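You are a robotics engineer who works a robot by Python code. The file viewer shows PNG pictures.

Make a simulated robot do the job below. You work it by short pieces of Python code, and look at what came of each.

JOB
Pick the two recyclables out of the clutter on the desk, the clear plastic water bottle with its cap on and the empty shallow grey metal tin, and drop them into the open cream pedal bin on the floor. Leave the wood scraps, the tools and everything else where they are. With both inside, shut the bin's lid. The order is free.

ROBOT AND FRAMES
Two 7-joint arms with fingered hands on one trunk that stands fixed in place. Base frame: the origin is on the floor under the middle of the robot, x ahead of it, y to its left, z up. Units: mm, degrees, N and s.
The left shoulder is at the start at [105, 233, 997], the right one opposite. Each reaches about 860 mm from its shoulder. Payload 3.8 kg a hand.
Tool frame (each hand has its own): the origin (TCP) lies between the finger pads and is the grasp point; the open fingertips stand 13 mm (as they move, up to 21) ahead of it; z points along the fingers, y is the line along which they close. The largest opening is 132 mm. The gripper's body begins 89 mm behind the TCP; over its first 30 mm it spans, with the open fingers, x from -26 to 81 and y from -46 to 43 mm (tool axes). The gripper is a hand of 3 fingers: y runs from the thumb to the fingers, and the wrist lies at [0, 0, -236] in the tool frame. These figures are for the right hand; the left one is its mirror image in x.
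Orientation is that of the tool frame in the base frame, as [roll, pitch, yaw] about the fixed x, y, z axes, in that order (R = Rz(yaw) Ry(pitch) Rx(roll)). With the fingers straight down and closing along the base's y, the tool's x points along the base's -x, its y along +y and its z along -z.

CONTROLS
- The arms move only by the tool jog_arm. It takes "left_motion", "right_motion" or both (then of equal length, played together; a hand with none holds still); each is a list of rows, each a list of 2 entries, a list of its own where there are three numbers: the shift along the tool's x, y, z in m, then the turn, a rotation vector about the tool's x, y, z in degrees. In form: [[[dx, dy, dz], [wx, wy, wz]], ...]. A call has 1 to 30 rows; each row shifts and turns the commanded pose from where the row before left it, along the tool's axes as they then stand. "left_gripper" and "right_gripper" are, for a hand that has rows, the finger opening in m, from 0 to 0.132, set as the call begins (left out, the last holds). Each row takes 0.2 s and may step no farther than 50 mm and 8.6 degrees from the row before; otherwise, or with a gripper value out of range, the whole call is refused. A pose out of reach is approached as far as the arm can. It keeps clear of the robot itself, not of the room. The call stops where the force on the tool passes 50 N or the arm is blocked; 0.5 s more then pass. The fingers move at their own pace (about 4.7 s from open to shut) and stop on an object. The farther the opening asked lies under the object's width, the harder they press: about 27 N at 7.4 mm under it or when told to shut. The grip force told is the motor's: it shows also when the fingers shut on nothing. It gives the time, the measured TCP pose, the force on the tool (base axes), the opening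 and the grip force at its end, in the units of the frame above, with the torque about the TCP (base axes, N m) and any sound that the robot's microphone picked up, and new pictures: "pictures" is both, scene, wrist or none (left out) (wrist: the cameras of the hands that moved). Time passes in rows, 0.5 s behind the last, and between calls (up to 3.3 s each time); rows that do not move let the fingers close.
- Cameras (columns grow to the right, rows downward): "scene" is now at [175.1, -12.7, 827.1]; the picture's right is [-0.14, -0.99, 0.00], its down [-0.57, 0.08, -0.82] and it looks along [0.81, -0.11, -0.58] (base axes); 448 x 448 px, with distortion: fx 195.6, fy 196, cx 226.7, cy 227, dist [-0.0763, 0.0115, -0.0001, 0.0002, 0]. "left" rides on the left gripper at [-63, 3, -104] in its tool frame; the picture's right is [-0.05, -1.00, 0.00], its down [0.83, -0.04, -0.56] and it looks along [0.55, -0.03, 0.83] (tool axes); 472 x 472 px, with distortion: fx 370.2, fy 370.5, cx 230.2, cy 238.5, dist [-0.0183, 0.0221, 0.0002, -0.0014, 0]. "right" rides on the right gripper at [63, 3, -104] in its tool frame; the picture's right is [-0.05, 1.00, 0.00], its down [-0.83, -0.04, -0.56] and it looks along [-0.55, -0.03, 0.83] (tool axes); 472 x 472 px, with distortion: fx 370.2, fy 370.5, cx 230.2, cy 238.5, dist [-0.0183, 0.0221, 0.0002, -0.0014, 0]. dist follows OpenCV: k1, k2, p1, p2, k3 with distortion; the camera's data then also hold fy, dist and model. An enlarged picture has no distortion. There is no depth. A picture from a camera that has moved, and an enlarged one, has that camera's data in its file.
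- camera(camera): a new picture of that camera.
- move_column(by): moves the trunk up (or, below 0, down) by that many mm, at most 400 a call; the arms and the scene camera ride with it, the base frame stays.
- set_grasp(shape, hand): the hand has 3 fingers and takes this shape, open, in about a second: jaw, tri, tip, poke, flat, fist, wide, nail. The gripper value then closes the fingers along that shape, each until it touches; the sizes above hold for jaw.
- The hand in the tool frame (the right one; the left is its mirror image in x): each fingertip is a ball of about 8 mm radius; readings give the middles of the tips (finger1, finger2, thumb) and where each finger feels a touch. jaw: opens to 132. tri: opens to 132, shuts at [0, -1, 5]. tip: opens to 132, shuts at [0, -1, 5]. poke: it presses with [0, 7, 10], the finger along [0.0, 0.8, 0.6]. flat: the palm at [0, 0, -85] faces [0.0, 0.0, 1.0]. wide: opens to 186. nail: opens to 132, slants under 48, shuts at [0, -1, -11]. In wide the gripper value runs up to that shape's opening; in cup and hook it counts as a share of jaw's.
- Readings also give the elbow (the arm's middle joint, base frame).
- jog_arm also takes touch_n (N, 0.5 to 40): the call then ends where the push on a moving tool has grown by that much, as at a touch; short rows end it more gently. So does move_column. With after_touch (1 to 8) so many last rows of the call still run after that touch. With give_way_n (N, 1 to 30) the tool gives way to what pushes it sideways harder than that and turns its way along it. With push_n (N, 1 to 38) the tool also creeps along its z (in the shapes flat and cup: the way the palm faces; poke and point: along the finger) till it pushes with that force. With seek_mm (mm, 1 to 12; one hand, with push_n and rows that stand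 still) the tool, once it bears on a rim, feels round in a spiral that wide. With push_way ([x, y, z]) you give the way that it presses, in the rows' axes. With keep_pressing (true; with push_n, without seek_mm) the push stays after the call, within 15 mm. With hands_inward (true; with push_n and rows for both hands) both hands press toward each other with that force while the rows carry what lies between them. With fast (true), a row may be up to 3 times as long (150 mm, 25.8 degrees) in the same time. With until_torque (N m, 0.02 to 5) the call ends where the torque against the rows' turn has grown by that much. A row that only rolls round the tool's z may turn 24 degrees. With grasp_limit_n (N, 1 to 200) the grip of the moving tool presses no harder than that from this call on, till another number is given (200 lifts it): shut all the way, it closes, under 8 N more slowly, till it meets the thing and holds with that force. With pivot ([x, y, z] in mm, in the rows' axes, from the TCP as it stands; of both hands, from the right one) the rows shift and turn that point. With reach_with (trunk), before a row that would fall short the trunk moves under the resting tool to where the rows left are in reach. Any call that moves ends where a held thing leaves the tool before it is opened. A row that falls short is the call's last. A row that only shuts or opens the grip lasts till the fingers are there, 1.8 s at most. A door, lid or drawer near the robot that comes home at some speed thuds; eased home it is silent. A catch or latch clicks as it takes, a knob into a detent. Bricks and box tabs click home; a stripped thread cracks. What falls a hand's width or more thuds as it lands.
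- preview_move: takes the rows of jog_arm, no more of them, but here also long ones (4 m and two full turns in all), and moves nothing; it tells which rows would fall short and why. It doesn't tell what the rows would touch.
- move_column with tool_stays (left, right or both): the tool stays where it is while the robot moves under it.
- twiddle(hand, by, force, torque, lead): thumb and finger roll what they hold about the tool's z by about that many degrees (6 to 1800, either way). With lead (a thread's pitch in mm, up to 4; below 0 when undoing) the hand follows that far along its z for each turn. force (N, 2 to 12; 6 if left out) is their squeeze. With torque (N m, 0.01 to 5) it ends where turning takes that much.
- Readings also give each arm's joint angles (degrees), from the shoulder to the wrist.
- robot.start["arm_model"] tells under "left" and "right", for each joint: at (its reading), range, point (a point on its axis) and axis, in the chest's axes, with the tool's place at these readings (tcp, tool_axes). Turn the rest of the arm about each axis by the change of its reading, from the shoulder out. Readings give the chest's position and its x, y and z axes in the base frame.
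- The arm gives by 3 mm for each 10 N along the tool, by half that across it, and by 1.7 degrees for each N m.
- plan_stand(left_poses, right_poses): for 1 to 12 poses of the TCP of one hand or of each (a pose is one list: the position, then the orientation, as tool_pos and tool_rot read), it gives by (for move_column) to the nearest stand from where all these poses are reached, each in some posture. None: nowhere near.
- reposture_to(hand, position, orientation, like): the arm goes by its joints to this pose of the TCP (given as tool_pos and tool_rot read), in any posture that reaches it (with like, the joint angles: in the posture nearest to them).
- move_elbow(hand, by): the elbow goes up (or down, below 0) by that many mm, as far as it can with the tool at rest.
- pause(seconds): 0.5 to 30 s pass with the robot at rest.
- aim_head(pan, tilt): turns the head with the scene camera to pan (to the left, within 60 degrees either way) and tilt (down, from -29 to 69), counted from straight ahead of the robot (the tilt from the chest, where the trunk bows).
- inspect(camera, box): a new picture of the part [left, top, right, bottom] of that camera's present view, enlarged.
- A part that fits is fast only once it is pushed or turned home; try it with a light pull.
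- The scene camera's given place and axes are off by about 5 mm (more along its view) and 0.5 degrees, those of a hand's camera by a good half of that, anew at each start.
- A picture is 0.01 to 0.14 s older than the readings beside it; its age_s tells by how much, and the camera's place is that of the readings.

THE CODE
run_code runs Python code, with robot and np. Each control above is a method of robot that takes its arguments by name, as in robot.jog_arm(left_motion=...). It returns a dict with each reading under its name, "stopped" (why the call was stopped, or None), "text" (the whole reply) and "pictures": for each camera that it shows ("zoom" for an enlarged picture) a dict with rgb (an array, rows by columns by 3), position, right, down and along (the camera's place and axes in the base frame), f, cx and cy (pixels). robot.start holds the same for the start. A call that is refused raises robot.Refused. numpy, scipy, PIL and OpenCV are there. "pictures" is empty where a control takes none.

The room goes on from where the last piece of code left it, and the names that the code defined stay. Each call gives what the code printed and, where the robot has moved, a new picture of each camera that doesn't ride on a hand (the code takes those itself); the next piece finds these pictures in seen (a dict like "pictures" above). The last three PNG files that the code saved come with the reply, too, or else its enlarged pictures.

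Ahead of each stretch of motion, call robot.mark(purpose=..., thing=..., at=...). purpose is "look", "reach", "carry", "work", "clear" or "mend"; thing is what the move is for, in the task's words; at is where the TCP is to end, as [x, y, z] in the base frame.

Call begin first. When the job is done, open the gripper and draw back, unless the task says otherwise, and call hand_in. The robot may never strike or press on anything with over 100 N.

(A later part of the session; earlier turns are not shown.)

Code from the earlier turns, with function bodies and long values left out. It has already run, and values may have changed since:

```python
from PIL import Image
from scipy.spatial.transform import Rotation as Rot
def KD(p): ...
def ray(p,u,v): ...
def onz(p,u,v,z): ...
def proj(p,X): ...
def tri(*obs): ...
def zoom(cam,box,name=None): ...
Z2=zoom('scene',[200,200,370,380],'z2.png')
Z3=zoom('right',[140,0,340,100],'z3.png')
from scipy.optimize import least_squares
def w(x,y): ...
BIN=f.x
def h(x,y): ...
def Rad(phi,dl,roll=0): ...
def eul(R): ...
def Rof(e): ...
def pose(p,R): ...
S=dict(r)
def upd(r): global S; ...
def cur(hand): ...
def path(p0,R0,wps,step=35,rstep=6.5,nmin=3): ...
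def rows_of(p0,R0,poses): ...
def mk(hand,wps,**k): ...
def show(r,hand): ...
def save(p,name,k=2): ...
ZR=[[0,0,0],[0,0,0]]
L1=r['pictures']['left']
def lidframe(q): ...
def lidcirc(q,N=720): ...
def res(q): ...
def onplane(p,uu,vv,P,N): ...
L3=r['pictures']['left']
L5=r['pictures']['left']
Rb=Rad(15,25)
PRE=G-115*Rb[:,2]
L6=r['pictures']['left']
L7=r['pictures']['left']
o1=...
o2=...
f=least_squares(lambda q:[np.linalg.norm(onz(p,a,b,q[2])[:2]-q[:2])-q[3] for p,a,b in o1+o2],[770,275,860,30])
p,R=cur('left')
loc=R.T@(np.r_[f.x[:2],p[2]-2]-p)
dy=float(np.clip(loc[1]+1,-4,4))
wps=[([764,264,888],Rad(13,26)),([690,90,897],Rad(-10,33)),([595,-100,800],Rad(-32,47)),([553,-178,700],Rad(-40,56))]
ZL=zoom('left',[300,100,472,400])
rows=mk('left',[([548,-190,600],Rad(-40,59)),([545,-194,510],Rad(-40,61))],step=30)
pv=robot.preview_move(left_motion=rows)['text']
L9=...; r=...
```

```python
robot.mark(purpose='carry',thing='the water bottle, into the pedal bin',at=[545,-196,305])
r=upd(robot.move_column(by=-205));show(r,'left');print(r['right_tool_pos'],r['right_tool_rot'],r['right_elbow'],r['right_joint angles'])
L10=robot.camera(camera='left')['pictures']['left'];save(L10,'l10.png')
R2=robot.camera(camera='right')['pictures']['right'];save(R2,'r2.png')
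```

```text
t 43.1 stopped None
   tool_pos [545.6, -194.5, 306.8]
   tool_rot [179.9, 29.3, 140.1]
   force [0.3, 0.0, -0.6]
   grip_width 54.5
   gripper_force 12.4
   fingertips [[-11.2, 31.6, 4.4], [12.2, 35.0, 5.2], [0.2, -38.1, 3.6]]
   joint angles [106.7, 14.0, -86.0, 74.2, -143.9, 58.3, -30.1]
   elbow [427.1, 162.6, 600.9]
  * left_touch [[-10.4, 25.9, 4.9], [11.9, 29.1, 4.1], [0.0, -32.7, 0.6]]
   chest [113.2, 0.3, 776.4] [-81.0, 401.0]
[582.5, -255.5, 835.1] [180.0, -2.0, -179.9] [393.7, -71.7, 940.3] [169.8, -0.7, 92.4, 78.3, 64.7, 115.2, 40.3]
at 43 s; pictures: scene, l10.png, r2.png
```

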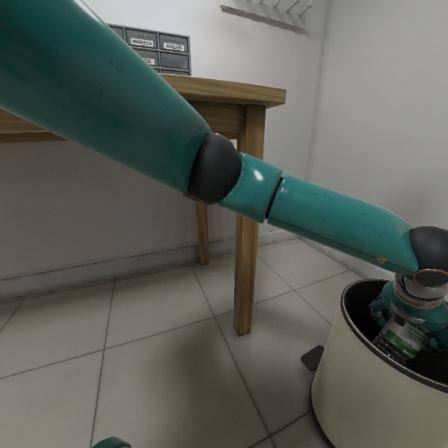

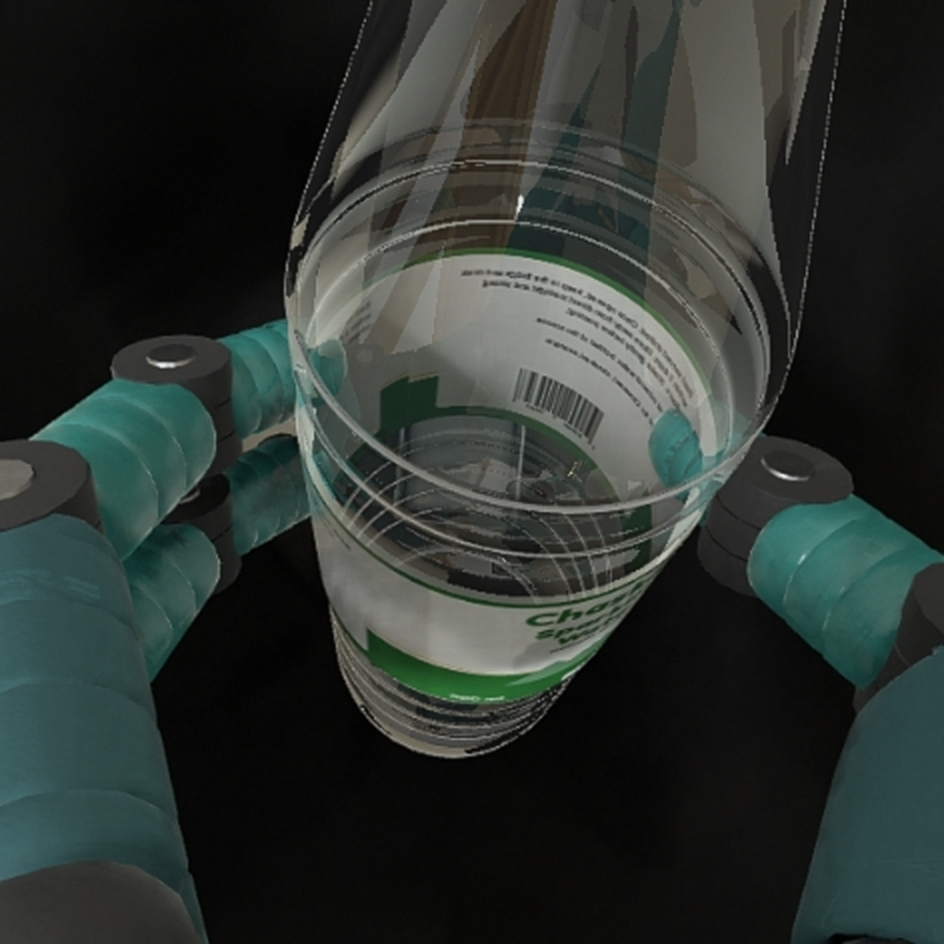

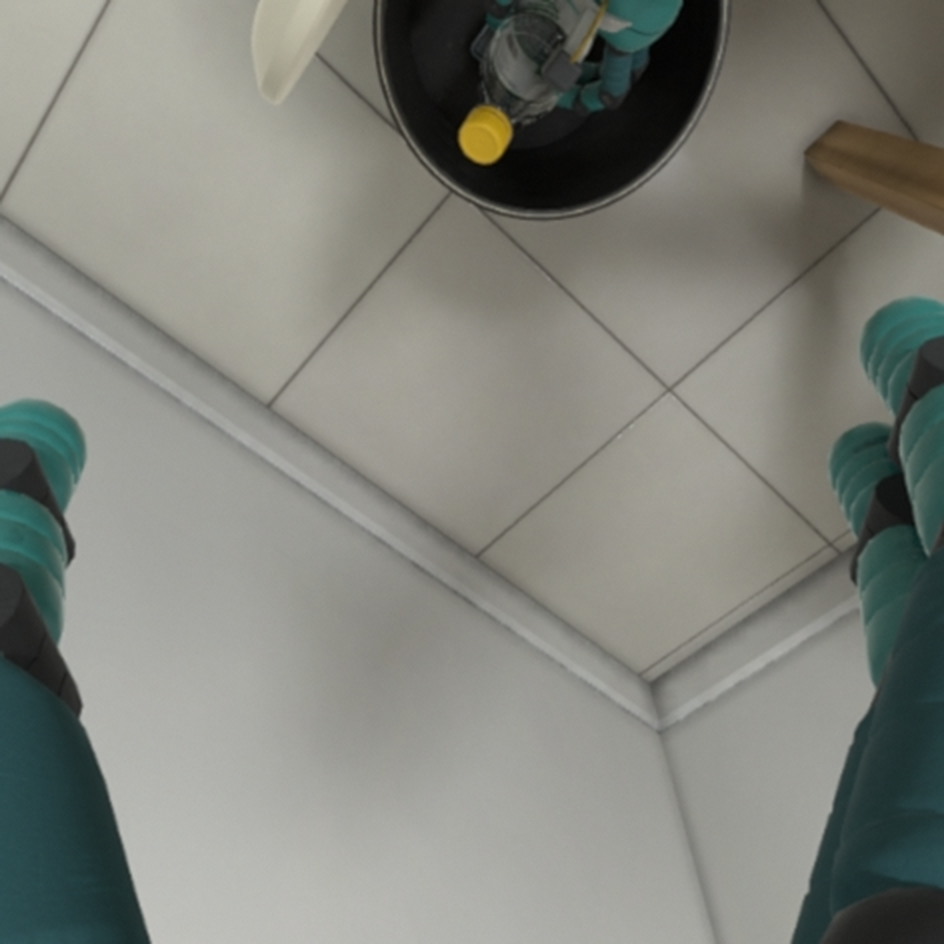

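```python
robot.mark(purpose='clear',thing='the water bottle',at=[535,-187,410])
rows=[ZR]*6+mk('left',[([535,-187,410],Rad(-41,61))],step=35)
r=upd(robot.jog_arm(left_motion=rows,left_gripper=0.092,pictures='wrist'));show(r,'left')
L11=r['pictures']['left'];save(L11,'l11.png')
```

```text
t 46.8 stopped None
   tool_pos [532.8, -185.3, 410.1]
   tool_rot [-180.0, 28.8, 139.3]
   force [-0.2, -0.1, 0.3]
   grip_width 93.3
   gripper_force 0.0
   fingertips [[-11.9, 54.1, 5.8], [12.2, 53.9, 6.1], [0.0, -55.3, 4.3]]
   joint angles [114.1, 20.7, -80.7, 91.5, -136.7, 70.9, -28.4]
   elbow [452.1, 184.6, 648.2]
  * left joints allow a turn about the tool's z of [190.0, -230.0]
  * heard thud, thud
   chest [113.2, 0.3, 776.4] [-81.0, 401.0]
at 47 s; pictures: scene, l11.png
```

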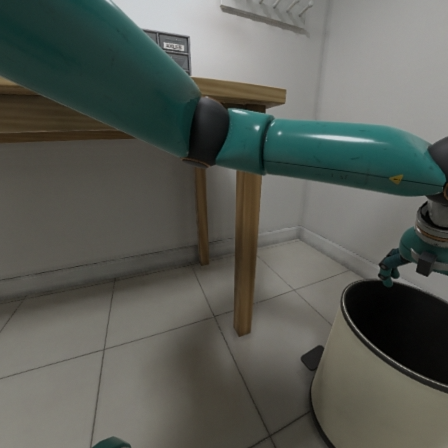

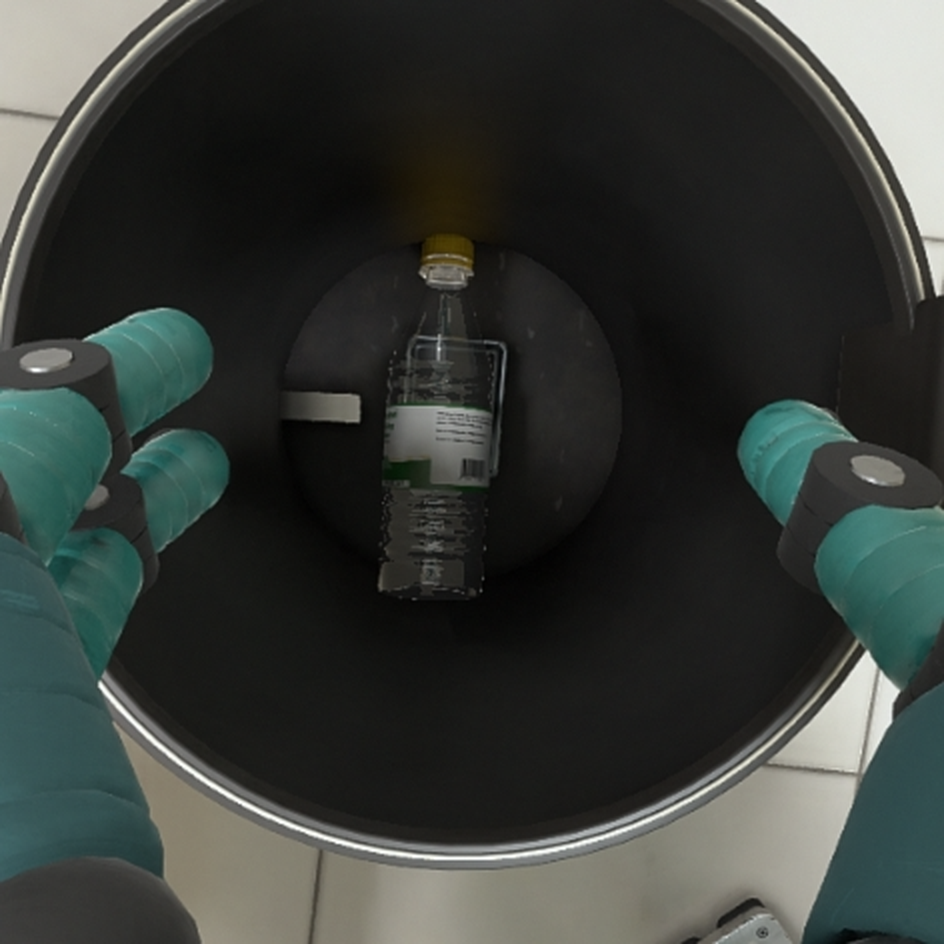

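```python
# rim: outer edge from hand camera pictures
ob=[(L11,*h(x,y)) for x,y in [(440,869),(250,825),(150,745),(620,832),(760,750),(860,645),(935,295),(880,130),(770,5),(125,5),(55,115),(3,245)]]
ob+=[(L5,*h(x,y)) for x,y in [(500,736),(340,703),(200,620),(50,230),(110,10),(700,695),(820,612)]]
ob+=[(L9,*h(x,y)) for x,y in [(470,757),(200,622),(167,332),(250,204),(440,131),(650,698)]]
ob+=[(L3,*h(x,y)) for x,y in [(311,131),(505,20),(700,152),(385,52)]]
f=least_squares(lambda q:[np.hypot(*(onz(p,a,b,q[2])[:2]-q[:2]))-q[3] for p,a,b in ob],BIN);print(f.x,f.fun);BIN2=f.x
lobs=[(P0_left,*w(x,y)) for x,y in [(858,160),(830,195),(815,235)]]+[(Z3,65,96),(Z3,128,0),(Z3,97,52)]+[(Z2,256,275),(Z2,272,205),(Z2,290,145),(Z2,306,100)]+[(L1,*h(x,y)) for x,y in [(838,660),(850,698)]]
lobs+=[(ZL,*h(x,y)) for x,y in [(500,600),(515,750),(555,860),(600,897),(650,870),(700,790),(735,700),(570,140),(610,75),(660,50),(790,300)]]
lobs+=[(L9,*h(x,y)) for x,y in [(940,48),(860,180),(810,310),(773,620),(790,750)]]+[(L3,*h(x,y)) for x,y in [(838,2),(790,80),(753,180)]]+[(R2,*h(x,y)) for x,y in [(345,2),(315,55),(280,102)]]
def lidcirc(q,N=1440):
    H,u,n,ax=lidframe(q);t=np.linspace(0,2*np.pi,N)
    return H+q[4]*u+q[4]*(np.outer(np.cos(t),u)+np.outer(np.sin(t),ax))
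def res(q):
    C=lidcirc(q);out=[]
    for p,u,v in lobs:
        o,d=ray(p,u,v);X=C-o;out.append(np.min(np.linalg.norm(X-np.outer(X@d,d),axis=1)))
    return out
f=least_squares(res,[-130,90,122,355,124],diff_step=1e-3,loss='soft_l1');print(f.x,f.fun);LID=f.x
H,u,n,ax=lidframe(LID);print(H,u*100,n*100,ax*100,'top',H+u*2*LID[4])
T=tri((ZL,*h(868,303)),(Z2,333,30));print('tab far corner',T,[(T[0]-H)@v for v in (u,n,ax)])
for nm,(p,a,b) in dict(tabbase=(ZL,*h(795,296)),tabtop=(ZL,*h(858,320)),tabtop2=(ZL,*h(850,490))).items():
    X=onplane(p,a,b,H,n);print(nm,X,[round((X-H)@v,1) for v in (u,n,ax)])
print('hinge block',[onz(L11,*h(x,y),360) for x,y in [(843,337),(835,410),(925,300)]],[onz(L5,*h(x,y),360) for x,y in [(890,257),(853,420)]])
print('pedal bar',onz(L11,*h(283,405),25),onz(L11,*h(360,409),25),onz(L5,*h(305,279),25),onz(L5,*h(384,286),25))
```

```text
[ 536.5 -193.4  345.3  122.1] [ 0.2  1.  -2.4 -2.3 -2.7 -1.3 -0.   1.3  0.4  3.3 -0.7 -2.3  1.   0.5  1.5 -1.3 -0.8  1.3 -0.1  0.7  0.7 -0.6  1.  -1.   2.6  0.4 -0.5 -1.   0.9]
[-130.8   84.7  122.1  353.3  121.8] [1.5 2.4 0.5 1.8 0.6 1.5 1.4 1.4 2.3 3.9 0.3 1.  0.3 1.3 0.9 0.4 2.4 1.8 0.6 0.2 0.2 0.1 4.1 0.1 0.2 0.2 0.7 1.1 0.9 0.  1.4 1.  0.2 0.8]
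[ 456.3 -284.2  353.3] [ 6.   7.  99.6] [-65.1 -75.4   9.2] [ 75.7 -65.4   0. ] top [ 471.  -267.3  595.8]
tab far corner (array([ 493.1, -293.8,  615.7]), [0.3, 0.3]) [np.float64(262.87959899674894), np.float64(7.482603915238489), np.float64(34.07268852899907)]
tabbase [ 499.  -290.7  602.1] [np.float64(249.9), np.float64(-0.0), np.float64(36.6)]
tabtop [ 494.9 -284.3  626.1] [np.float64(273.9), np.float64(-0.0), np.float64(29.2)]
tabtop2 [ 472.6 -264.9  626.6] [np.float64(274.5), np.float64(-0.0), np.float64(-0.3)]
hinge block [array([ 495.5, -272.3,  360. ]), array([ 482.8, -260.9,  360. ]), array([ 490.4, -292.7,  360. ])] [array([ 499.6, -273.5,  360. ]), array([ 469.6, -247.6,  360. ])]
pedal bar [ 610.4 -106.4   25. ] [ 576.1 -145.6   25. ] [ 611.2 -105.5   25. ] [ 576.4 -145.6   25. ]
at 47 s; pictures: none, as the robot has not moved
```

```python
AM=robot.start['arm_model']
def fk(hand,q,cp,ca):
    m=AM[hand];R=np.eye(3);t=np.zeros(3);pts=[];axs=[]
    for i in range(7):
        p=np.array(m['point'][i]);a=np.array(m['axis'][i])
        pts.append(R@p+t);axs.append(R@a)
        Ri=Rot.from_rotvec(a/np.linalg.norm(a)*np.radians(q[i]-m['at'][i])).as_matrix()
        t=t+R@(p-Ri@p);R=R@Ri
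    C=np.array(ca).T;cp=np.array(cp)
    return C@(R@np.array(m['tcp'])+t)+cp,C@R@np.array(m['tool_axes']).T,np.array(pts)@C.T+cp,np.array(axs)@C.T
def ik(hand,q,pt,Rt,cp,ca):
    q=np.array(q,float);rg=np.array(AM[hand]['range'])
    for it in range(40):
        p,R,pts,axs=fk(hand,q,cp,ca)
        e=np.r_[(pt-p)/1000,Rot.from_matrix(Rt@R.T).as_rotvec()*.3]
        if np.linalg.norm(e)<1e-5:break
        J=np.vstack([np.cross(axs,(p-pts)/1000).T,axs.T*.3])
        q=np.clip(q+np.degrees(J.T@np.linalg.solve(J@J.T+1e-5*np.eye(6),e))*.6,rg[:,0],rg[:,1])
    return q,pts,np.linalg.norm(e)*1000
cp,ca=S['chest position'],S['chest axes']
p,R,pts,_=fk('left',S['left_joint angles'],cp,ca);print(p,pts[1],pts[3],pts[5],S['left_elbow'])
psi=np.radians(-131.);sv=-np.array([np.cos(psi),np.sin(psi),0]);av=np.array([-np.sin(psi),np.cos(psi),0]);Zv=np.array([0,0,1.])
Hh=np.array([456.3,-284.5,353.])
def lidpt(al,ru,rn=0,ra=0):
    a=np.radians(al);return Hh+ru*(sv*np.cos(a)+Zv*np.sin(a))+rn*(-sv*np.sin(a)+Zv*np.cos(a))+ra*av
def Rlid(d0,g): return Rot.from_rotvec(np.cross(Zv,sv)*np.radians(g)).as_matrix()@Rad(-41,d0)
print(sv*100,av*100,Rlid(40,42)*100)
def chest(b):
    x=np.interp(b,[-205,-100,0],[113.2,78.8,58]);z=np.interp(b,[-205,-100,0],[776.4,891.2,989.3]);t=np.radians(np.interp(b,[-205,-100,0],[45.7,39.1,33.35]))
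    return [x,0,z],[[np.cos(t),0,-np.sin(t)],[0,1,0],[np.sin(t),0,np.cos(t)]]
for b in (-205,-120):
  print('trunk',b);cp,ca=chest(b);q=S['left_joint angles']
  for al,d0,g,yy in [(85,58,5,10),(70,55,15,15),(55,50,25,15),(35,45,35,30),(15,42,40,37),(0,40,42,37)]:
    R=Rlid(d0,g);pt=lidpt(al,258)-R[:,1]*yy
    q,pts,e=ik('left',q,pt,R,cp,ca)
    print(al,pt,'q',q,'elbow',pts[3],'edge',round((778-pts[3][0]-pts[3][1])/1.414),'wrist',pts[5],'leg',round(np.hypot(pts[5][0]-675,pts[5][1]-170)),round(e,1))
```

```text
[ 533.6 -185.6  408.3] [159.8 234.7 768. ] [456.3 185.5 647.7] [ 447.4 -111.8  615.6] [452.1, 184.6, 648.2]
[65.6 75.5 -0. ] [ 75.5 -65.6   0. ] [[-82.1  48.8  29.6]
 [  3.5  56.1 -82.7]
 [-56.9 -66.9 -47.8]]
trunk -205
85 [ 464.5 -275.   610.9] q [ 131.9    9.7  -65.6   93.2 -124.    87.1  -21.6] elbow [455.8 102.3 744.4] edge 156 wrist [ 381.5 -179.8  810.5] leg 457 0.0
70 [ 504.7 -228.8  599.3] q [ 122.5   22.6  -61.9  102.7 -124.8   78.1  -23.8] elbow [473.7 183.3 705.6] edge 86 wrist [ 435.2 -102.2  786.3] leg 363 0.0
55 [ 544.5 -183.1  570.7] q [ 110.8   33.9  -58.3  107.6 -126.4   64.6  -27.9] elbow [462.9 262.9 658. ] edge 37 wrist [480.  -25.7 734.8] leg 276 0.0
35 [ 578.8 -143.5  518.2] q [  98.2   41.1  -55.9  105.4 -125.1   46.9  -35.2] elbow [430.1 321.7 611.6] edge 19 wrist [515.6  38.4 655.1] leg 207 0.0
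15 [ 601.2 -117.8  443.6] q [  90.5   42.6  -58.2   96.5 -119.5   30.9  -46.6] elbow [403.2 342.  581.3] edge 23 wrist [535.4  74.1 564.7] leg 169 0.0
0 [ 607.5 -110.5  377.8] q [  87.7   40.5  -63.4   86.5 -110.7   18.8  -58.6] elbow [391.4 335.7 562.9] edge 36 wrist [537.6  84.9 490.7] leg 162 0.0
trunk -120
85 [ 464.5 -275.   610.9] q [ 119.7    9.1  -73.7   88.5 -130.4   76.   -23.2] elbow [425.6 115.7 795.1] edge 167 wrist [ 381.5 -179.8  810.5] leg 457 0.0
70 [ 504.7 -228.8  599.3] q [ 111.7   22.1  -70.6   95.9 -130.3   65.   -26.2] elbow [438.3 196.3 766.1] edge 101 wrist [ 435.2 -102.2  786.3] leg 363 0.0
55 [ 544.5 -183.1  570.7] q [ 102.1   32.4  -67.9   97.4 -129.8   49.4  -31.5] elbow [425.5 268.4 730.9] edge 60 wrist [480.  -25.7 734.8] leg 276 0.0
35 [ 578.8 -143.5  518.2] q [  93.6   37.8  -68.2   90.3 -121.6   29.5  -42.2] elbow [401.6 311.2 700.2] edge 46 wrist [515.6  38.4 655.1] leg 207 0.0
15 [ 601.2 -117.8  443.6] q [ 91.8  36.5 -77.   75.4 -86.8  11.4 -75.7] elbow [393.3 308.  685.5] edge 54 wrist [535.4  74.1 564.7] leg 169 0.0
0 [ 607.5 -110.5  377.8] q [  78.8   25.7  -58.2   58.1  -67.1   20.5 -115.6] elbow [344.5 273.8 619.2] edge 113 wrist [537.6  84.9 490.6] leg 162 0.0
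at 47 s; pictures: none, as the robot has not moved
```

```python
d1=np.array([1,1,0])/2**.5;d2=np.array([-1,1,0])/2**.5;C0=np.array([679,100,0])
def boxd(P,lo,hi):
    L=np.c_[(P-C0)@d1,(P-C0)@d2,P[:,2]];return np.linalg.norm(np.maximum(0,np.maximum(lo-L,L-hi)),axis=1).min()
def clear(pts,pt):
    P=np.vstack([np.linspace(a,b,15) for a,b in [(pts[1],pts[3]),(pts[3],pts[5]),(pts[5],pt)]])
    return [round(boxd(P,np.array(lo),np.array(hi))) for lo,hi in [([0,0,722],[600,1200,751]),([35,35,655],[600,1200,751]),([25,25,0],[80,80,751])]]
for b in (-205,-140,-100):
  for dd in (75,88):
    print('trunk',b,dd);cp,ca=chest(b);q=S['left_joint angles']
    q,_,_=ik('left',q,cur('left')[0]+[0,0,b+205],cur('left')[1],cp,ca)
    for al,d0,g,yy in [(85,65,5,10),(70,68,12,15),(55,72,18,15),(35,dd-3,24,30),(15,dd,28,37),(0,dd,30,37)]:
        R=Rlid(d0,g);pt=lidpt(al,258)-R[:,1]*yy
        q,pts,e=ik('left',q,pt,R,cp,ca)
        print(al,'q',q,'elbow',pts[3],'wrist',pts[5],clear(pts,pt),round(e,1))
```

```text
trunk -205 75
85 q [ 134.     8.   -64.2   86.2 -116.4   88.6  -26.4] elbow [451.5  91.2 754.9] wrist [ 401.4 -195.5  824.3] [167, 202, 206] 0.0
70 q [ 127.4   17.8  -60.3   89.6 -111.4   85.1  -33.4] elbow [470.9 150.7 729.4] wrist [ 467.6 -136.6  812.9] [111, 146, 171] 0.0
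55 q [ 121.    25.   -57.2   87.1 -105.1   81.9  -44.3] elbow [475.1 198.7 702.4] wrist [534.5 -83.3 782.7] [77, 109, 157] 0.0
35 q [ 112.3   30.2  -55.4   84.2 -102.5   75.3  -55.3] elbow [465.6 241.  662. ] wrist [581.8 -28.8 718.5] [79, 86, 134] 0.0
15 q [106.4  29.3 -55.4  72.5 -98.3  71.2 -69.8] elbow [452.  245.5 629. ] wrist [622.5  -0.1 638.7] [109, 96, 114] 0.0
0 q [101.9  26.2 -55.7  62.8 -97.3  66.3 -79.7] elbow [437.9 236.5 601.7] wrist [633.3  12.3 569.2] [140, 121, 112] 0.0
trunk -205 88
85 q [ 134.     8.   -64.2   86.2 -116.4   88.6  -26.4] elbow [451.5  91.2 754.9] wrist [ 401.4 -195.5  824.3] [167, 202, 206] 0.0
70 q [ 127.4   17.8  -60.3   89.6 -111.4   85.1  -33.4] elbow [470.9 150.7 729.4] wrist [ 467.6 -136.6  812.9] [111, 146, 171] 0.0
55 q [ 121.    25.   -57.2   87.1 -105.1   81.9  -44.3] elbow [475.1 198.7 702.4] wrist [534.5 -83.3 782.7] [77, 109, 157] 0.0
35 q [118.6  23.3 -56.4  66.7 -93.3  85.7 -64.8] elbow [470.7 193.5 687. ] wrist [624.3 -59.9 728.2] [88, 116, 135] 0.0
15 q [114.   20.6 -56.8  51.7 -91.3  83.4 -80.2] elbow [460.2 185.9 657.6] wrist [664.9 -32.  645.7] [114, 129, 123] 0.0
0 q [111.1  15.5 -57.   37.4 -91.   79.1 -92.2] elbow [447.  163.6 636.6] wrist [675.8 -19.4 576. ] [147, 146, 123] 0.0
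trunk -140 75
85 q [ 124.7    7.6  -70.4   83.3 -120.4   80.3  -28.2] elbow [430.4 100.7 794.1] wrist [ 401.4 -195.5  824.2] [181, 215, 226] 0.0
70 q [ 119.1   17.3  -66.6   85.4 -114.2   75.9  -36.7] elbow [446.6 159.4 774.4] wrist [ 467.6 -136.6  812.9] [125, 159, 195] 0.0
55 q [ 113.8   23.6  -63.6   80.8 -106.1   72.4  -49.7] elbow [448.4 201.7 753.1] wrist [534.5 -83.3 782.7] [91, 126, 176] 0.0
35 q [ 106.2   27.1  -61.5   74.2 -101.2   66.   -63.4] elbow [437.9 233.4 717.7] wrist [581.8 -28.8 718.5] [76, 111, 149] 0.0
15 q [101.7  22.8 -60.3  56.1 -94.2  63.6 -82.2] elbow [423.9 217.9 688.9] wrist [622.5  -0.1 638.7] [103, 132, 131] 0.0
0 q [ 99.4  15.3 -58.3  36.9 -90.3  60.4 -98.4] elbow [408.1 181.8 669.4] wrist [633.3  12.3 569.2] [144, 152, 126] 0.0
trunk -140 88
85 q [ 124.7    7.6  -70.4   83.3 -120.4   80.3  -28.2] elbow [430.4 100.7 794.1] wrist [ 401.4 -195.5  824.2] [181, 215, 226] 0.0
70 q [ 119.1   17.3  -66.6   85.4 -114.2   75.9  -36.7] elbow [446.6 159.4 774.4] wrist [ 467.6 -136.6  812.9] [125, 159, 195] 0.0
55 q [ 113.8   23.6  -63.6   80.8 -106.1   72.4  -49.7] elbow [448.4 201.7 753.1] wrist [534.5 -83.3 782.7] [91, 126, 176] 0.0
35 q [112.9  18.6 -62.1  54.2 -91.7  78.1 -74.8] elbow [441.5 176.5 742.7] wrist [624.3 -59.9 728.2] [114, 149, 156] 0.0
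15 q [ 112.8    6.6  -60.2   18.6  -87.    77.7 -101.3] elbow [418.6 114.1 732.2] wrist [664.9 -32.  645.7] [134, 163, 151] 0.0
0 q [ -66.   147.   138.7   77.7  117.   -79.6 -172. ] elbow [360.6 432.1 859.3] wrist [615.8 343.9 988.2] [14, 31, 34] 750.1
trunk -100 75
85 q [ 119.3    6.6  -73.9   79.7 -122.6   74.9  -29.8] elbow [414.1 103.4 819.3] wrist [ 401.4 -195.5  824.3] [197, 230, 247] 0.0
70 q [ 114.3   16.1  -70.2   81.1 -115.5   70.2  -39.3] elbow [429.4 160.  802.9] wrist [ 467.6 -136.6  812.9] [144, 177, 217] 0.0
55 q [ 109.5   21.5  -67.1   74.9 -105.9   66.8  -54. ] elbow [430.4 197.2 784.4] wrist [534.5 -83.3 782.7] [112, 146, 192] 0.0
35 q [102.6  23.6 -64.5  65.6 -99.3  61.1 -69.9] elbow [419.3 220.2 751.2] wrist [581.8 -28.8 718.5] [99, 134, 160] 0.0
15 q [ 99.7  15.6 -61.3  39.8 -90.1  60.4 -93.9] elbow [402.9 182.5 727.6] wrist [622.5  -0.1 638.7] [130, 151, 140] 0.0
0 q [  99.     6.4  -65.3   15.9  -76.1   57.6 -113.9] elbow [387.  176.1 704.2] wrist [603.6  20.8 568.4] [151, 164, 137] 37.4
trunk -100 88
85 q [ 119.3    6.6  -73.9   79.7 -122.6   74.9  -29.8] elbow [414.1 103.4 819.3] wrist [ 401.4 -195.5  824.3] [197, 230, 247] 0.0
70 q [ 114.3   16.1  -70.2   81.1 -115.5   70.2  -39.3] elbow [429.4 160.  802.9] wrist [ 467.6 -136.6  812.9] [144, 177, 217] 0.0
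55 q [ 109.5   21.5  -67.1   74.9 -105.9   66.8  -54. ] elbow [430.4 197.2 784.4] wrist [534.5 -83.3 782.7] [112, 146, 192] 0.0
35 q [109.9  13.1 -64.5  41.8 -89.8  74.2 -83.5] elbow [419.1 152.1 778. ] wrist [624.2 -59.9 728.2] [149, 184, 174] 0.0
15 q [ 108.5    2.5  -62.4   12.    92.5  -71.8 -172. ] elbow [401.  126.3 755.6] wrist [633.7 -33.6 657. ] [144, 177, 165] 555.5
0 q [ 101.8    8.6  -69.9   30.8   86.1  -71.4 -172. ] elbow [395.6 183.8 714.9] wrist [562.1 -45.6 619.3] [141, 176, 193] 491.1
at 47 s; pictures: none, as the robot has not moved
```

```python
def lidpose(al,ru,d0,g,gap,rn=-8,ra=0):
    R=Rlid(d0,g);return lidpt(al,ru,rn,ra)-R@np.array([0,gap/2+7.3,5]),R
def armP(pts,pt): return np.vstack([np.linspace(a,b,15) for a,b in [(pts[1],pts[3]),(pts[3],pts[5]),(pts[5],pt)]])
# model check on an earlier move
cp,ca=chest(0);q=[110.1,14.5,-82.2,71.1,-115.3,66.5,-43.4]
for pt,R in path(np.array([535,-172.7,620]),Rad(-39,72),[([545,-80,770],Rad(-22,58)),([585,110,890],Rad(3,35)),([635,220,910],Rad(13,26)),(PRE,Rb)]): q,pts,e=ik('left',q,pt,R,cp,ca)
print('check',q,pts[3])
for b in (-150,-130):
    cp,ca=chest(b);q=S['left_joint angles']
    pr,Rr=cur('right');pr=pr+[0,0,b+205];qr,ptr,_=ik('right',S['right_joint angles'],pr,Rr,cp,ca)
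    PR=np.vstack([armP(ptr,pr-100*Rr[:,2])]);PF=np.array([pr+Rr@np.array(v) for v in [(12,74,5),(-12,74,5),(0,-75,4),(12,78,-45),(81,0,-95)]])
    p0,R0=cur('left');p0=p0+[0,0,b+205]
    print('trunk',b)
    for pt,R in [(p0,R0),(np.array([525,-200,600]),Rlid(62,2)),lidpose(85,305,63,5,36,-13)]+[lidpose(*a) for a in [(85,238,65,5,36,-13),(70,238,72,16,36),(55,240,78,25,36),(35,248,84,32,70),(15,254,83,37,100),(-3,257,80,39,110)]]:
        q,pts,e=ik('left',q,pt,R,cp,ca);PL=armP(pts,pt)
        print(pt,'q',q,'elbow',pts[3],clear(pts,pt),'rarm',round(np.linalg.norm(PL[:,None]-PR,axis=2).min()),'rfing',round(np.linalg.norm(PL[:,None]-PF,axis=2).min()),round(e,1))
```

```text
check [ 112.9   76.4  -75.9  120.1 -151.5   82.7    3.2] [ 333.9  461.1 1025. ]
trunk -150
[ 532.8 -185.3  465.1] q [ 111.8   20.   -81.2   88.1 -135.2   67.7  -30.3] elbow [440.1 185.  714.2] [109, 144, 200] rarm 311 rfing 256 0.0
[ 525 -200  600] q [ 123.1   21.6  -71.5   93.6 -121.5   78.6  -31.4] elbow [457.7 176.2 785. ] [108, 142, 186] rarm 195 rfing 157 0.0
[ 464.2 -271.9  662.3] q [ 131.1    9.8  -66.9   86.7 -116.6   83.9  -26.3] elbow [439.3 103.5 819.9] [181, 213, 224] rarm 127 rfing 171 0.0
[ 460.5 -276.4  595.7] q [ 125.8    7.6  -71.8   84.1 -120.1   79.6  -26.5] elbow [433.3  99.1 784.7] [178, 212, 223] rarm 176 rfing 187 0.0
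[ 498.4 -233.7  585.5] q [ 119.7   16.7  -65.8   82.2 -108.3   75.3  -39.6] elbow [448.7 155.4 762.4] [124, 159, 193] rarm 222 rfing 127 0.0
[ 536.4 -190.7  560.1] q [114.2  21.6 -61.1  73.6 -96.7  74.4 -56.5] elbow [449.6 190.2 739.5] [98, 133, 170] rarm 279 rfing 151 0.0
[ 570.4 -152.5  515.3] q [111.   20.2 -58.2  55.7 -87.2  77.5 -76.6] elbow [443.4 188.6 721.5] [104, 139, 143] rarm 351 rfing 223 0.0
[ 590.1 -129.7  449.5] q [106.7  16.7 -56.   39.7 -83.9  75.1 -93.4] elbow [430.5 177.4 695. ] [118, 132, 121] rarm 381 rfing 312 0.0
[ 594.  -124.8  374.6] q [ 106.1    6.9  -56.9   13.7  -77.1   70.  -113.6] elbow [411.9 144.2 675.9] [157, 151, 119] rarm 374 rfing 375 5.8
trunk -130
[ 532.8 -185.3  485.1] q [ 110.9   19.5  -81.5   86.6 -134.6   66.5  -31.1] elbow [433.9 184.2 738.1] [114, 149, 206] rarm 314 rfing 256 0.0
[ 525 -200  600] q [ 120.4   21.1  -73.3   91.9 -122.9   75.8  -32. ] elbow [449.6 177.2 797.9] [117, 150, 196] rarm 215 rfing 168 0.0
[ 464.2 -271.9  662.3] q [ 128.1    9.6  -68.7   86.  -118.    81.6  -26.8] elbow [433.  106.2 831.1] [188, 220, 232] rarm 145 rfing 176 0.0
[ 460.5 -276.4  595.7] q [ 122.9    7.1  -73.5   82.4 -121.4   77.1  -27.3] elbow [425.3 100.7 796.4] [185, 219, 232] rarm 194 rfing 196 0.0
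[ 498.4 -233.7  585.5] q [ 117.2   16.1  -67.4   80.1 -108.9   72.7  -41.2] elbow [440.1 155.7 776.2] [132, 166, 202] rarm 240 rfing 141 0.0
[ 536.4 -190.7  560.1] q [112.1  20.4 -62.6  70.6 -96.5  72.  -59.2] elbow [440.4 187.5 755. ] [107, 142, 177] rarm 295 rfing 167 0.0
[ 570.4 -152.5  515.3] q [109.5  18.  -59.3  50.3 -86.5  76.  -80.8] elbow [433.4 178.8 739.3] [118, 153, 150] rarm 364 rfing 238 0.0
[ 590.1 -129.7  449.5] q [ 107.    11.6  -56.2   27.3  -82.3   74.6 -101.2] elbow [418.4 149.4 720.8] [120, 140, 128] rarm 368 rfing 325 0.0
[ 594.  -124.8  374.6] q [  98.8    9.5  -50.2   25.3   91.1  -70.5 -172. ] elbow [388.  196.6 652.6] [154, 164, 132] rarm 411 rfing 402 562.8
at 47 s; pictures: none, as the robot has not moved
```

```python
robot.mark(purpose='reach',thing="the bin's lid",at=[461,-276,596])
r=upd(robot.move_column(by=60));show(r,'left');print(r['right_tool_pos'],r['right_elbow'])
robot.mark(purpose='look',thing="the bin's lid",at=r['left_tool_pos'])
r=upd(robot.aim_head(pan=-33,tilt=30));P3=r['pictures']['scene'];print(P3['position'],P3['along']*100)
print(proj(P3,[lidpt(85,265),lidpt(0,265),lidpt(0,0)]))
save(P3,'s3.png')
```

```text
t 48.1 stopped None
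   tool_pos [536.7, -188.1, 468.6]
   tool_rot [-180.0, 28.7, 139.4]
   force [0.1, -0.2, -0.9]
   grip_width 93.3
   gripper_force 0.2
   fingertips [[-11.9, 54.1, 5.8], [12.2, 53.9, 6.1], [0.0, -55.3, 4.3]]
   joint angles [109.3, 18.8, -78.4, 86.1, -136.4, 68.6, -33.4]
   elbow [434.5, 185.5, 709.9]
   chest [93.6, 0.5, 842.3] [-141.0, 341.0]
[582.4, -254.9, 892.8] [383.2, -81.6, 1000.3]
[164.7 -51.1 688.7] [ 72.6 -47.3 -49.9]
[[234.1 159.7]
 [143.3 259.2]
 [241.2 269. ]]
at 50 s; pictures: scene, s3.png
```

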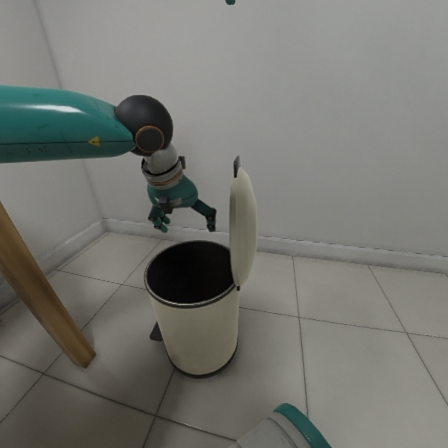

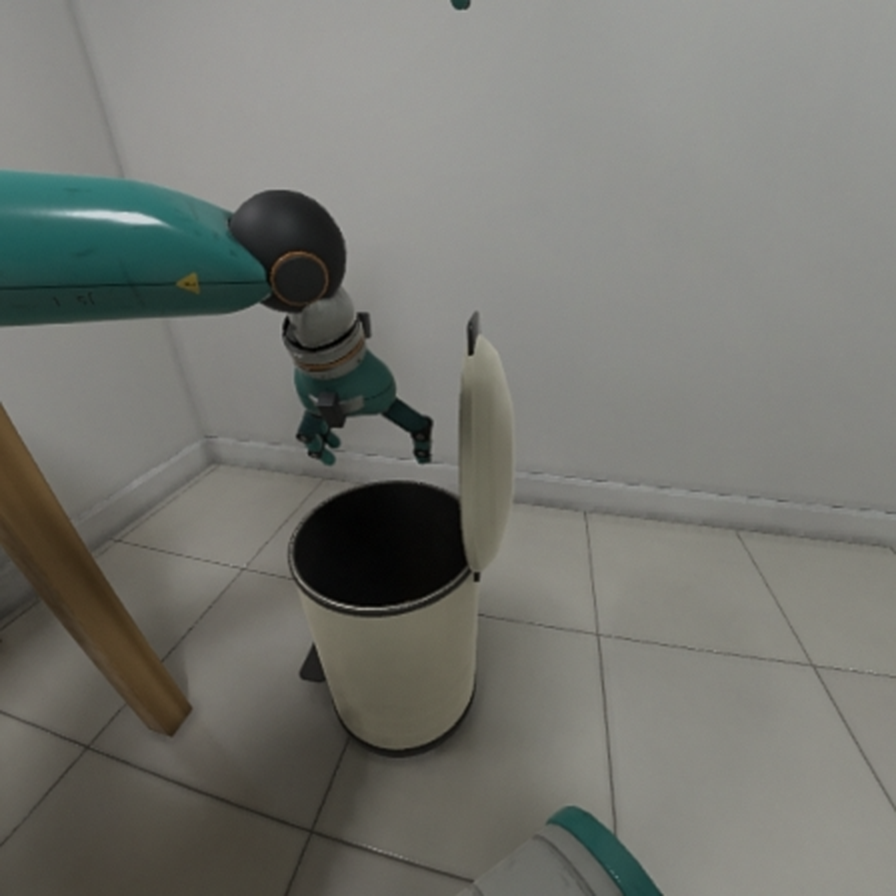

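```python
from PIL import ImageDraw
def overlay(p,name,pts,k=2):
    im=Image.fromarray(p['rgb']);im=im.resize((im.width*k,im.height*k),Image.LANCZOS);d=ImageDraw.Draw(im)
    for u_,v_ in proj(p,pts):
        x,y=(u_+.5)*k-.5,(v_+.5)*k-.5;d.ellipse([x-2,y-2,x+2,y+2],fill='red')
    im.save(name)
def lidpts(al): return [lidpt(al,122+122*np.cos(t),0,122*np.sin(t)) for t in np.linspace(0,2*np.pi,25)]+[lidpt(al,265,3,35),lidpt(al,265,3,-35)]
rim=[[BIN2[0]+BIN2[3]*np.cos(t),BIN2[1]+BIN2[3]*np.sin(t),BIN2[2]] for t in np.linspace(0,2*np.pi,25)]
def tips(hand='left'):
    p,R=cur(hand);return [p+R@np.array(t) for t in S[hand+'_fingertips']]
Z9=zoom('scene',[120,145,290,315]);overlay(Z9,'z9.png',lidpts(85)+rim+tips())
Z10=zoom('scene',[200,140,275,215]);overlay(Z10,'z10.png',lidpts(85))
```

```text
at 50 s; pictures: z9.png, z10.png
```

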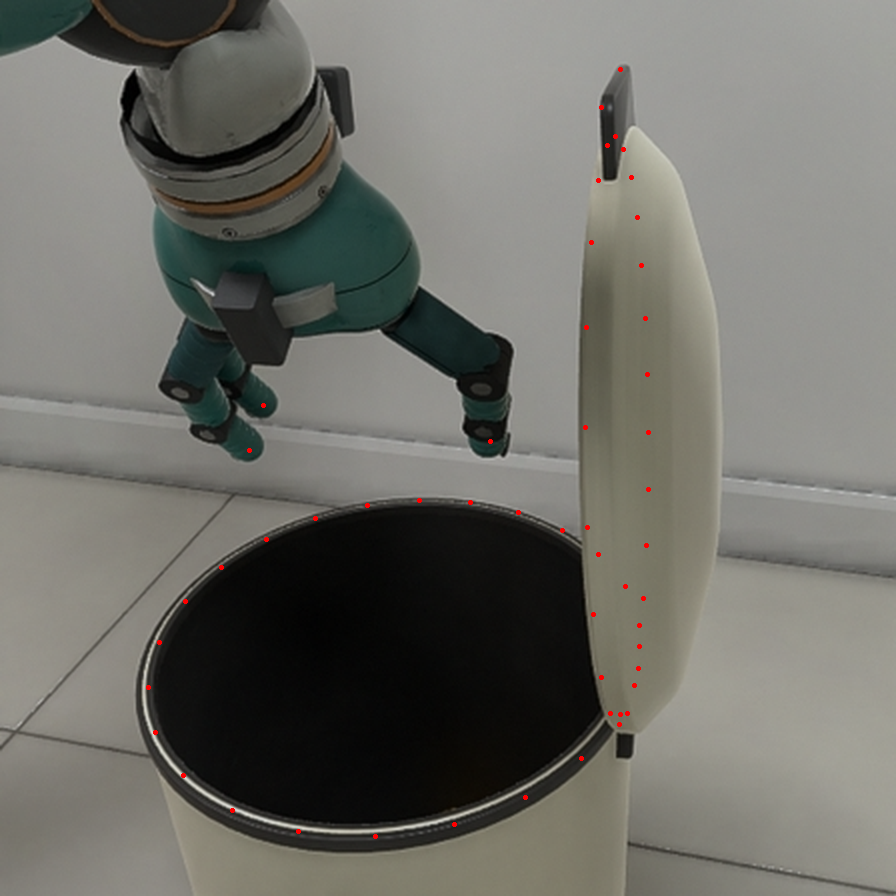

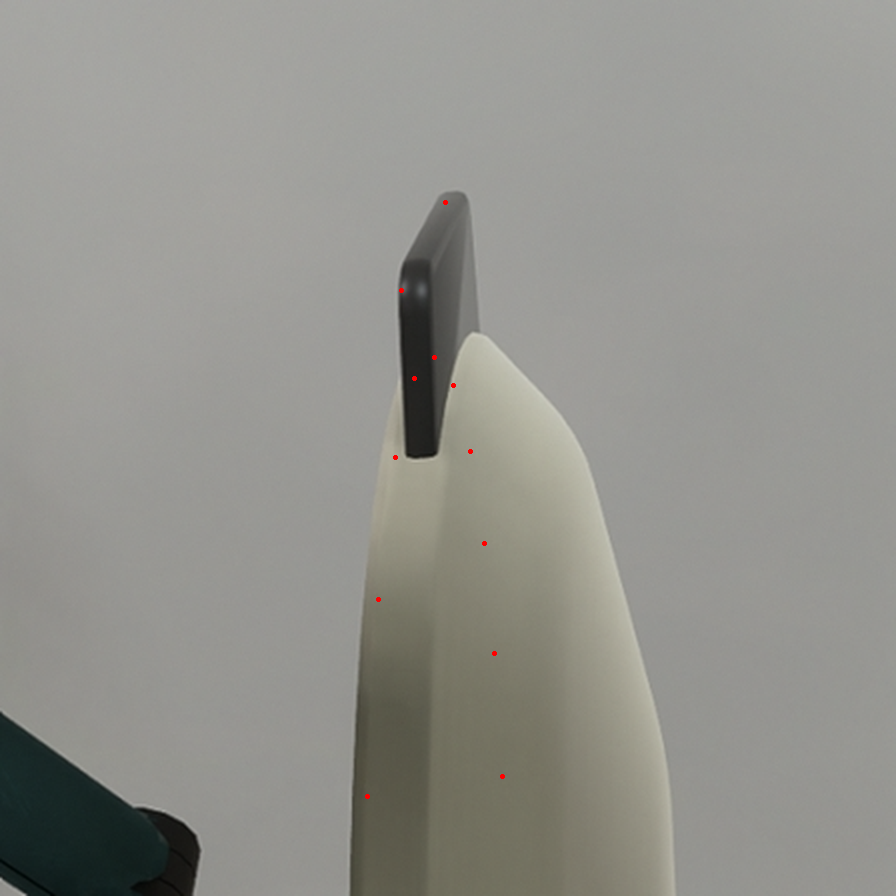

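```python
def simpath(wps,**k):
    cp,ca=S['chest position'],S['chest axes'];q=S['left_joint angles']
    pr,Rr,ptr,_=fk('right',S['right_joint angles'],cp,ca)
    PR=armP(ptr,pr-100*Rr[:,2]);PF=np.array([pr+Rr@np.array(v) for v in [(12,74,5),(-12,74,5),(0,-75,4),(12,78,-45),(81,0,-95)]])
    out=[]
    for pt,R in wps:
        q,pts,e=ik('left',q,pt,R,cp,ca);PL=armP(pts,pt)
        out.append(clear(pts,pt)+[np.linalg.norm(PL[:,None]-PR,axis=2).min(),np.linalg.norm(PL[:,None]-PF,axis=2).min(),-e])
    print('min clear top,apron,leg,rarm,rfing,-err',np.min(out,0),'q end',q)
g0=lidpose(85,254,62,5,24,-13);up=lidpose(85,296,58,4,24,-13);print(g0[0],up[0])
wps=[([522,-205,590],Rlid(58,1)),([495,-236,652],Rlid(56,3)),up]
simpath(path(*cur('left'),wps,step=28))
rows=mk('left',wps,step=24);pv=robot.preview_move(left_motion=rows)['text'];print(len(rows),pv)
if 'every row is in reach' in pv:
    robot.mark(purpose='reach',thing="the bin's lid",at=g0[0].tolist())
    r=upd(robot.jog_arm(left_motion=rows,left_gripper=0.026,pictures='wrist'));show(r,'left')
    L12=r['pictures']['left'];overlay(L12,'l12.png',lidpts(85)+tips())
    Z11=zoom('scene',[185,105,285,205]);overlay(Z11,'z11.png',tips())
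```

```text
[ 465.2 -270.7  611. ] [ 467.3 -267.8  652.3]
min clear top,apron,leg,rarm,rfing,-err [105.  140.  190.  134.4 168.4  -0. ] q end [ 125.8   10.3  -66.9   91.7 -126.    84.3  -24.5]
13 every row is in reach
left fingertips at the last pose, as now bent (base frame): [[513.0, -236.0, 651.0], [497.0, -223.0, 638.0], [432.0, -311.0, 654.0]]
t 52.7 stopped None
   tool_pos [467.5, -265.9, 654.0]
   tool_rot [-175.3, 31.9, 141.3]
   force [0.1, 0.5, -0.2]
   grip_width 24.9
   gripper_force 0.1
   fingertips [[-11.7, 20.6, 4.8], [11.7, 20.9, 4.9], [0.2, -21.8, 4.2]]
   joint angles [126.0, 10.8, -66.8, 92.1, -125.7, 84.2, -24.8]
   elbow [437.2, 114.2, 800.0]
  * left joints allow a turn about the tool's z of [160.0, -220.0]
   chest [93.2, 0.5, 842.4] [-141.0, 341.0]
at 53 s; pictures: scene, l12.png, z11.png
```

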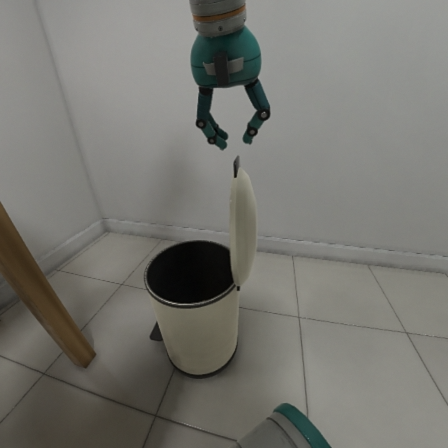

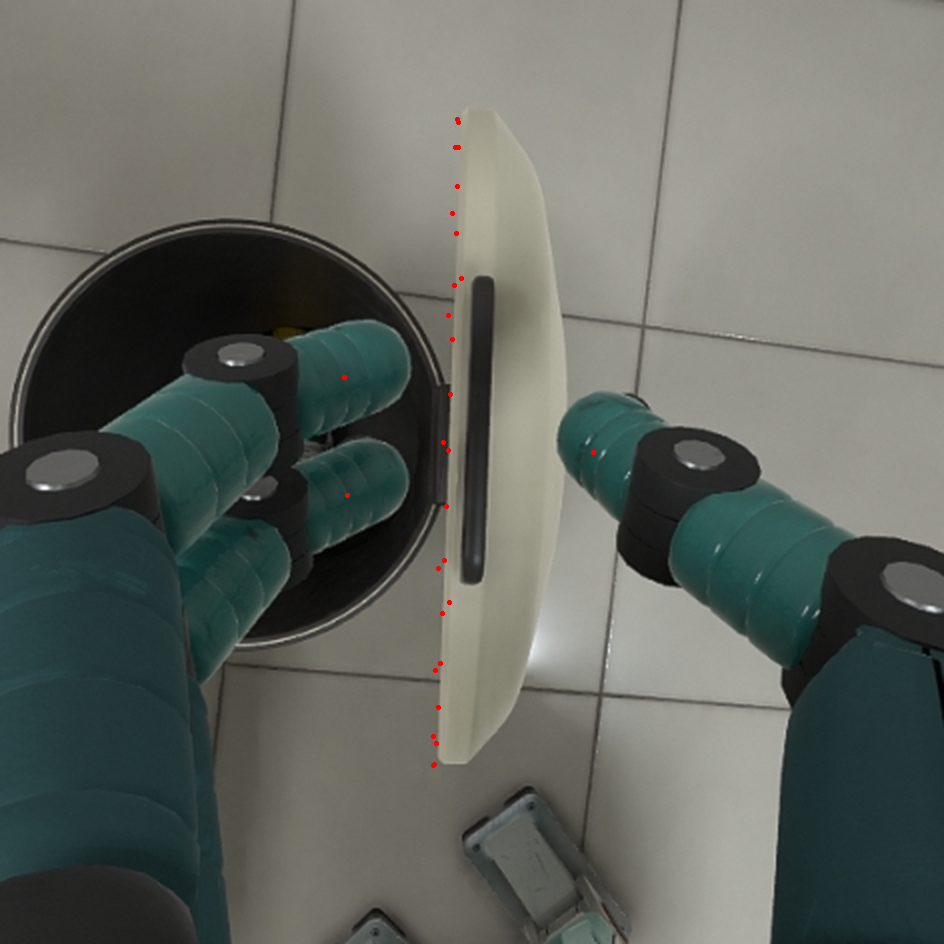

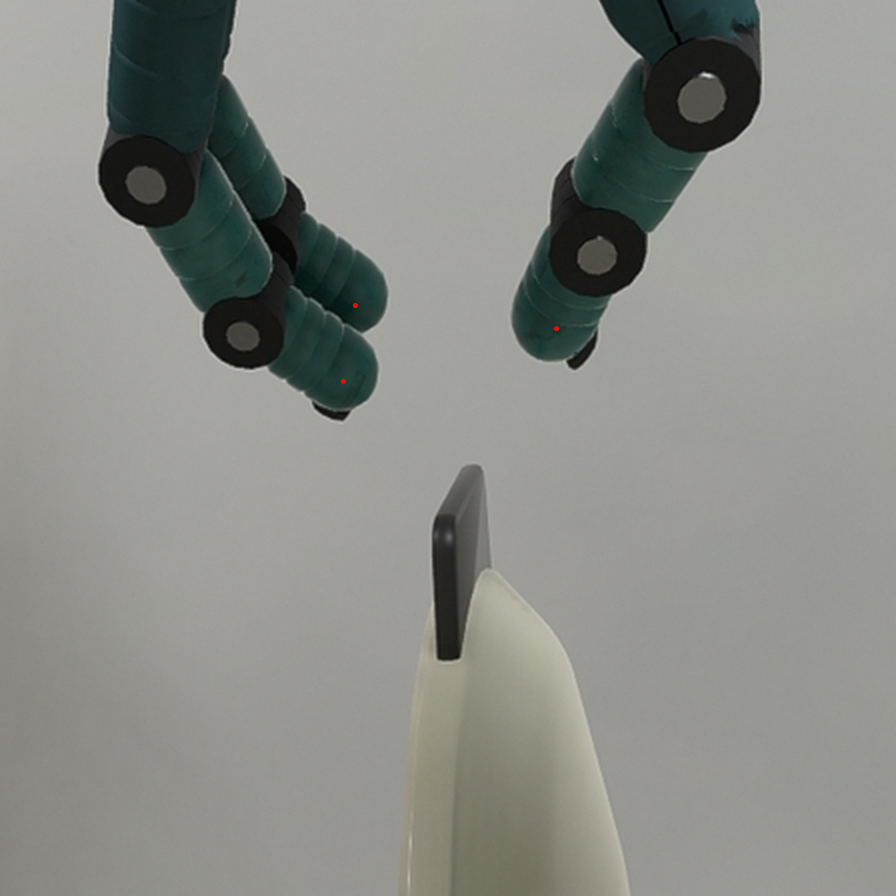

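```python
def lidco(X,al=85):
    a=np.radians(al);d=X-Hh;return np.array([d@(sv*np.cos(a)+Zv*np.sin(a)),d@(-sv*np.sin(a)+Zv*np.cos(a)),d@av])
for a_,b_ in [((483,279),(472,466)),((472,577),(444,520))]:
    X,e=tri((L12,*h(*a_)),(Z11,*h(*b_)));print(X,e,lidco(X))
g0=lidpose(85,255,62,5,26,-13)
arc=[lidpose(al,np.interp(al,[60,85],[253,255]),np.interp(al,[60,85],[76,62]),np.interp(al,[60,85],[23,5]),26,np.interp(al,[60,85],[-10,-13])) for al in (84,82.5,81,79,77,74.5,72,69,66,63.5,61.5,60)]
p0,R0=cur('left');down=path(p0,R0,[g0],step=15)
simpath(down+arc)
print(robot.preview_move(left_motion=rows_of(p0,R0,down+arc))['text'])
r=upd(robot.jog_arm(left_motion=rows_of(p0,R0,down)));show(r,'left')
if r['stopped'] is None and np.linalg.norm(r['left_force'])<4:
    robot.mark(purpose='work',thing="the bin's lid, to shut it",at=[595,-124,375])
    r=upd(robot.jog_arm(left_motion=rows_of(*g0,arc[:6])+[ZR]*0,touch_n=8,pictures='wrist'));show(r,'left')
    L13=r['pictures']['left'];save(L13,'l13.png')
    Z12=zoom('scene',[130,110,330,310]);overlay(Z12,'z12.png',tips()+rim+lidpts(74.5))
```

```text
[ 493.7 -294.1  619. ] [1.5, 1.5] [266.5   6.   34.5]
[ 445.6 -252.4  619.6] [1.5, 1.5] [267.    6.1 -29.1]
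min clear top,apron,leg,rarm,rfing,-err [103.  138.  177.  136.6 123.6  -0. ] q end [ 113.3   20.6  -58.    76.6 -102.    77.   -53.3]
every row is in reach
left fingertips at the last pose, as now bent (base frame): [[554.0, -191.0, 568.0], [535.0, -177.0, 563.0], [519.0, -213.0, 584.0]]
t 54.1 stopped None
   tool_pos [464.6, -274.2, 610.6]
   tool_rot [-174.4, 28.1, 141.5]
   force [-0.5, 0.1, -0.3]
   grip_width 24.9
   gripper_force 0.2
   fingertips [[-11.7, 20.6, 4.8], [11.7, 20.9, 4.9], [0.2, -21.8, 4.2]]
   joint angles [123.0, 8.4, -69.2, 87.2, -125.2, 81.4, -26.5]
   elbow [432.9, 105.9, 780.3]
  * left joints allow a turn about the tool's z of [160.0, -230.0]
   chest [93.2, 0.5, 842.4] [-141.0, 341.0]
t 56.5 stopped None
   tool_pos [493.9, -239.3, 601.9]
   tool_rot [-166.3, 21.7, 144.3]
   force [0.5, -0.4, -0.4]
   grip_width 24.9
   gripper_force 0.1
   fingertips [[-11.7, 20.6, 4.8], [11.7, 20.9, 4.9], [0.2, -21.8, 4.2]]
   joint angles [118.7, 15.4, -64.4, 86.1, -116.0, 78.1, -35.2]
   elbow [441.3, 151.2, 762.6]
  * left joints allow a turn about the tool's z of [140.0, -240.0]
   chest [93.2, 0.5, 842.4] [-141.0, 341.0]
at 56 s; pictures: scene, l13.png, z12.png
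```

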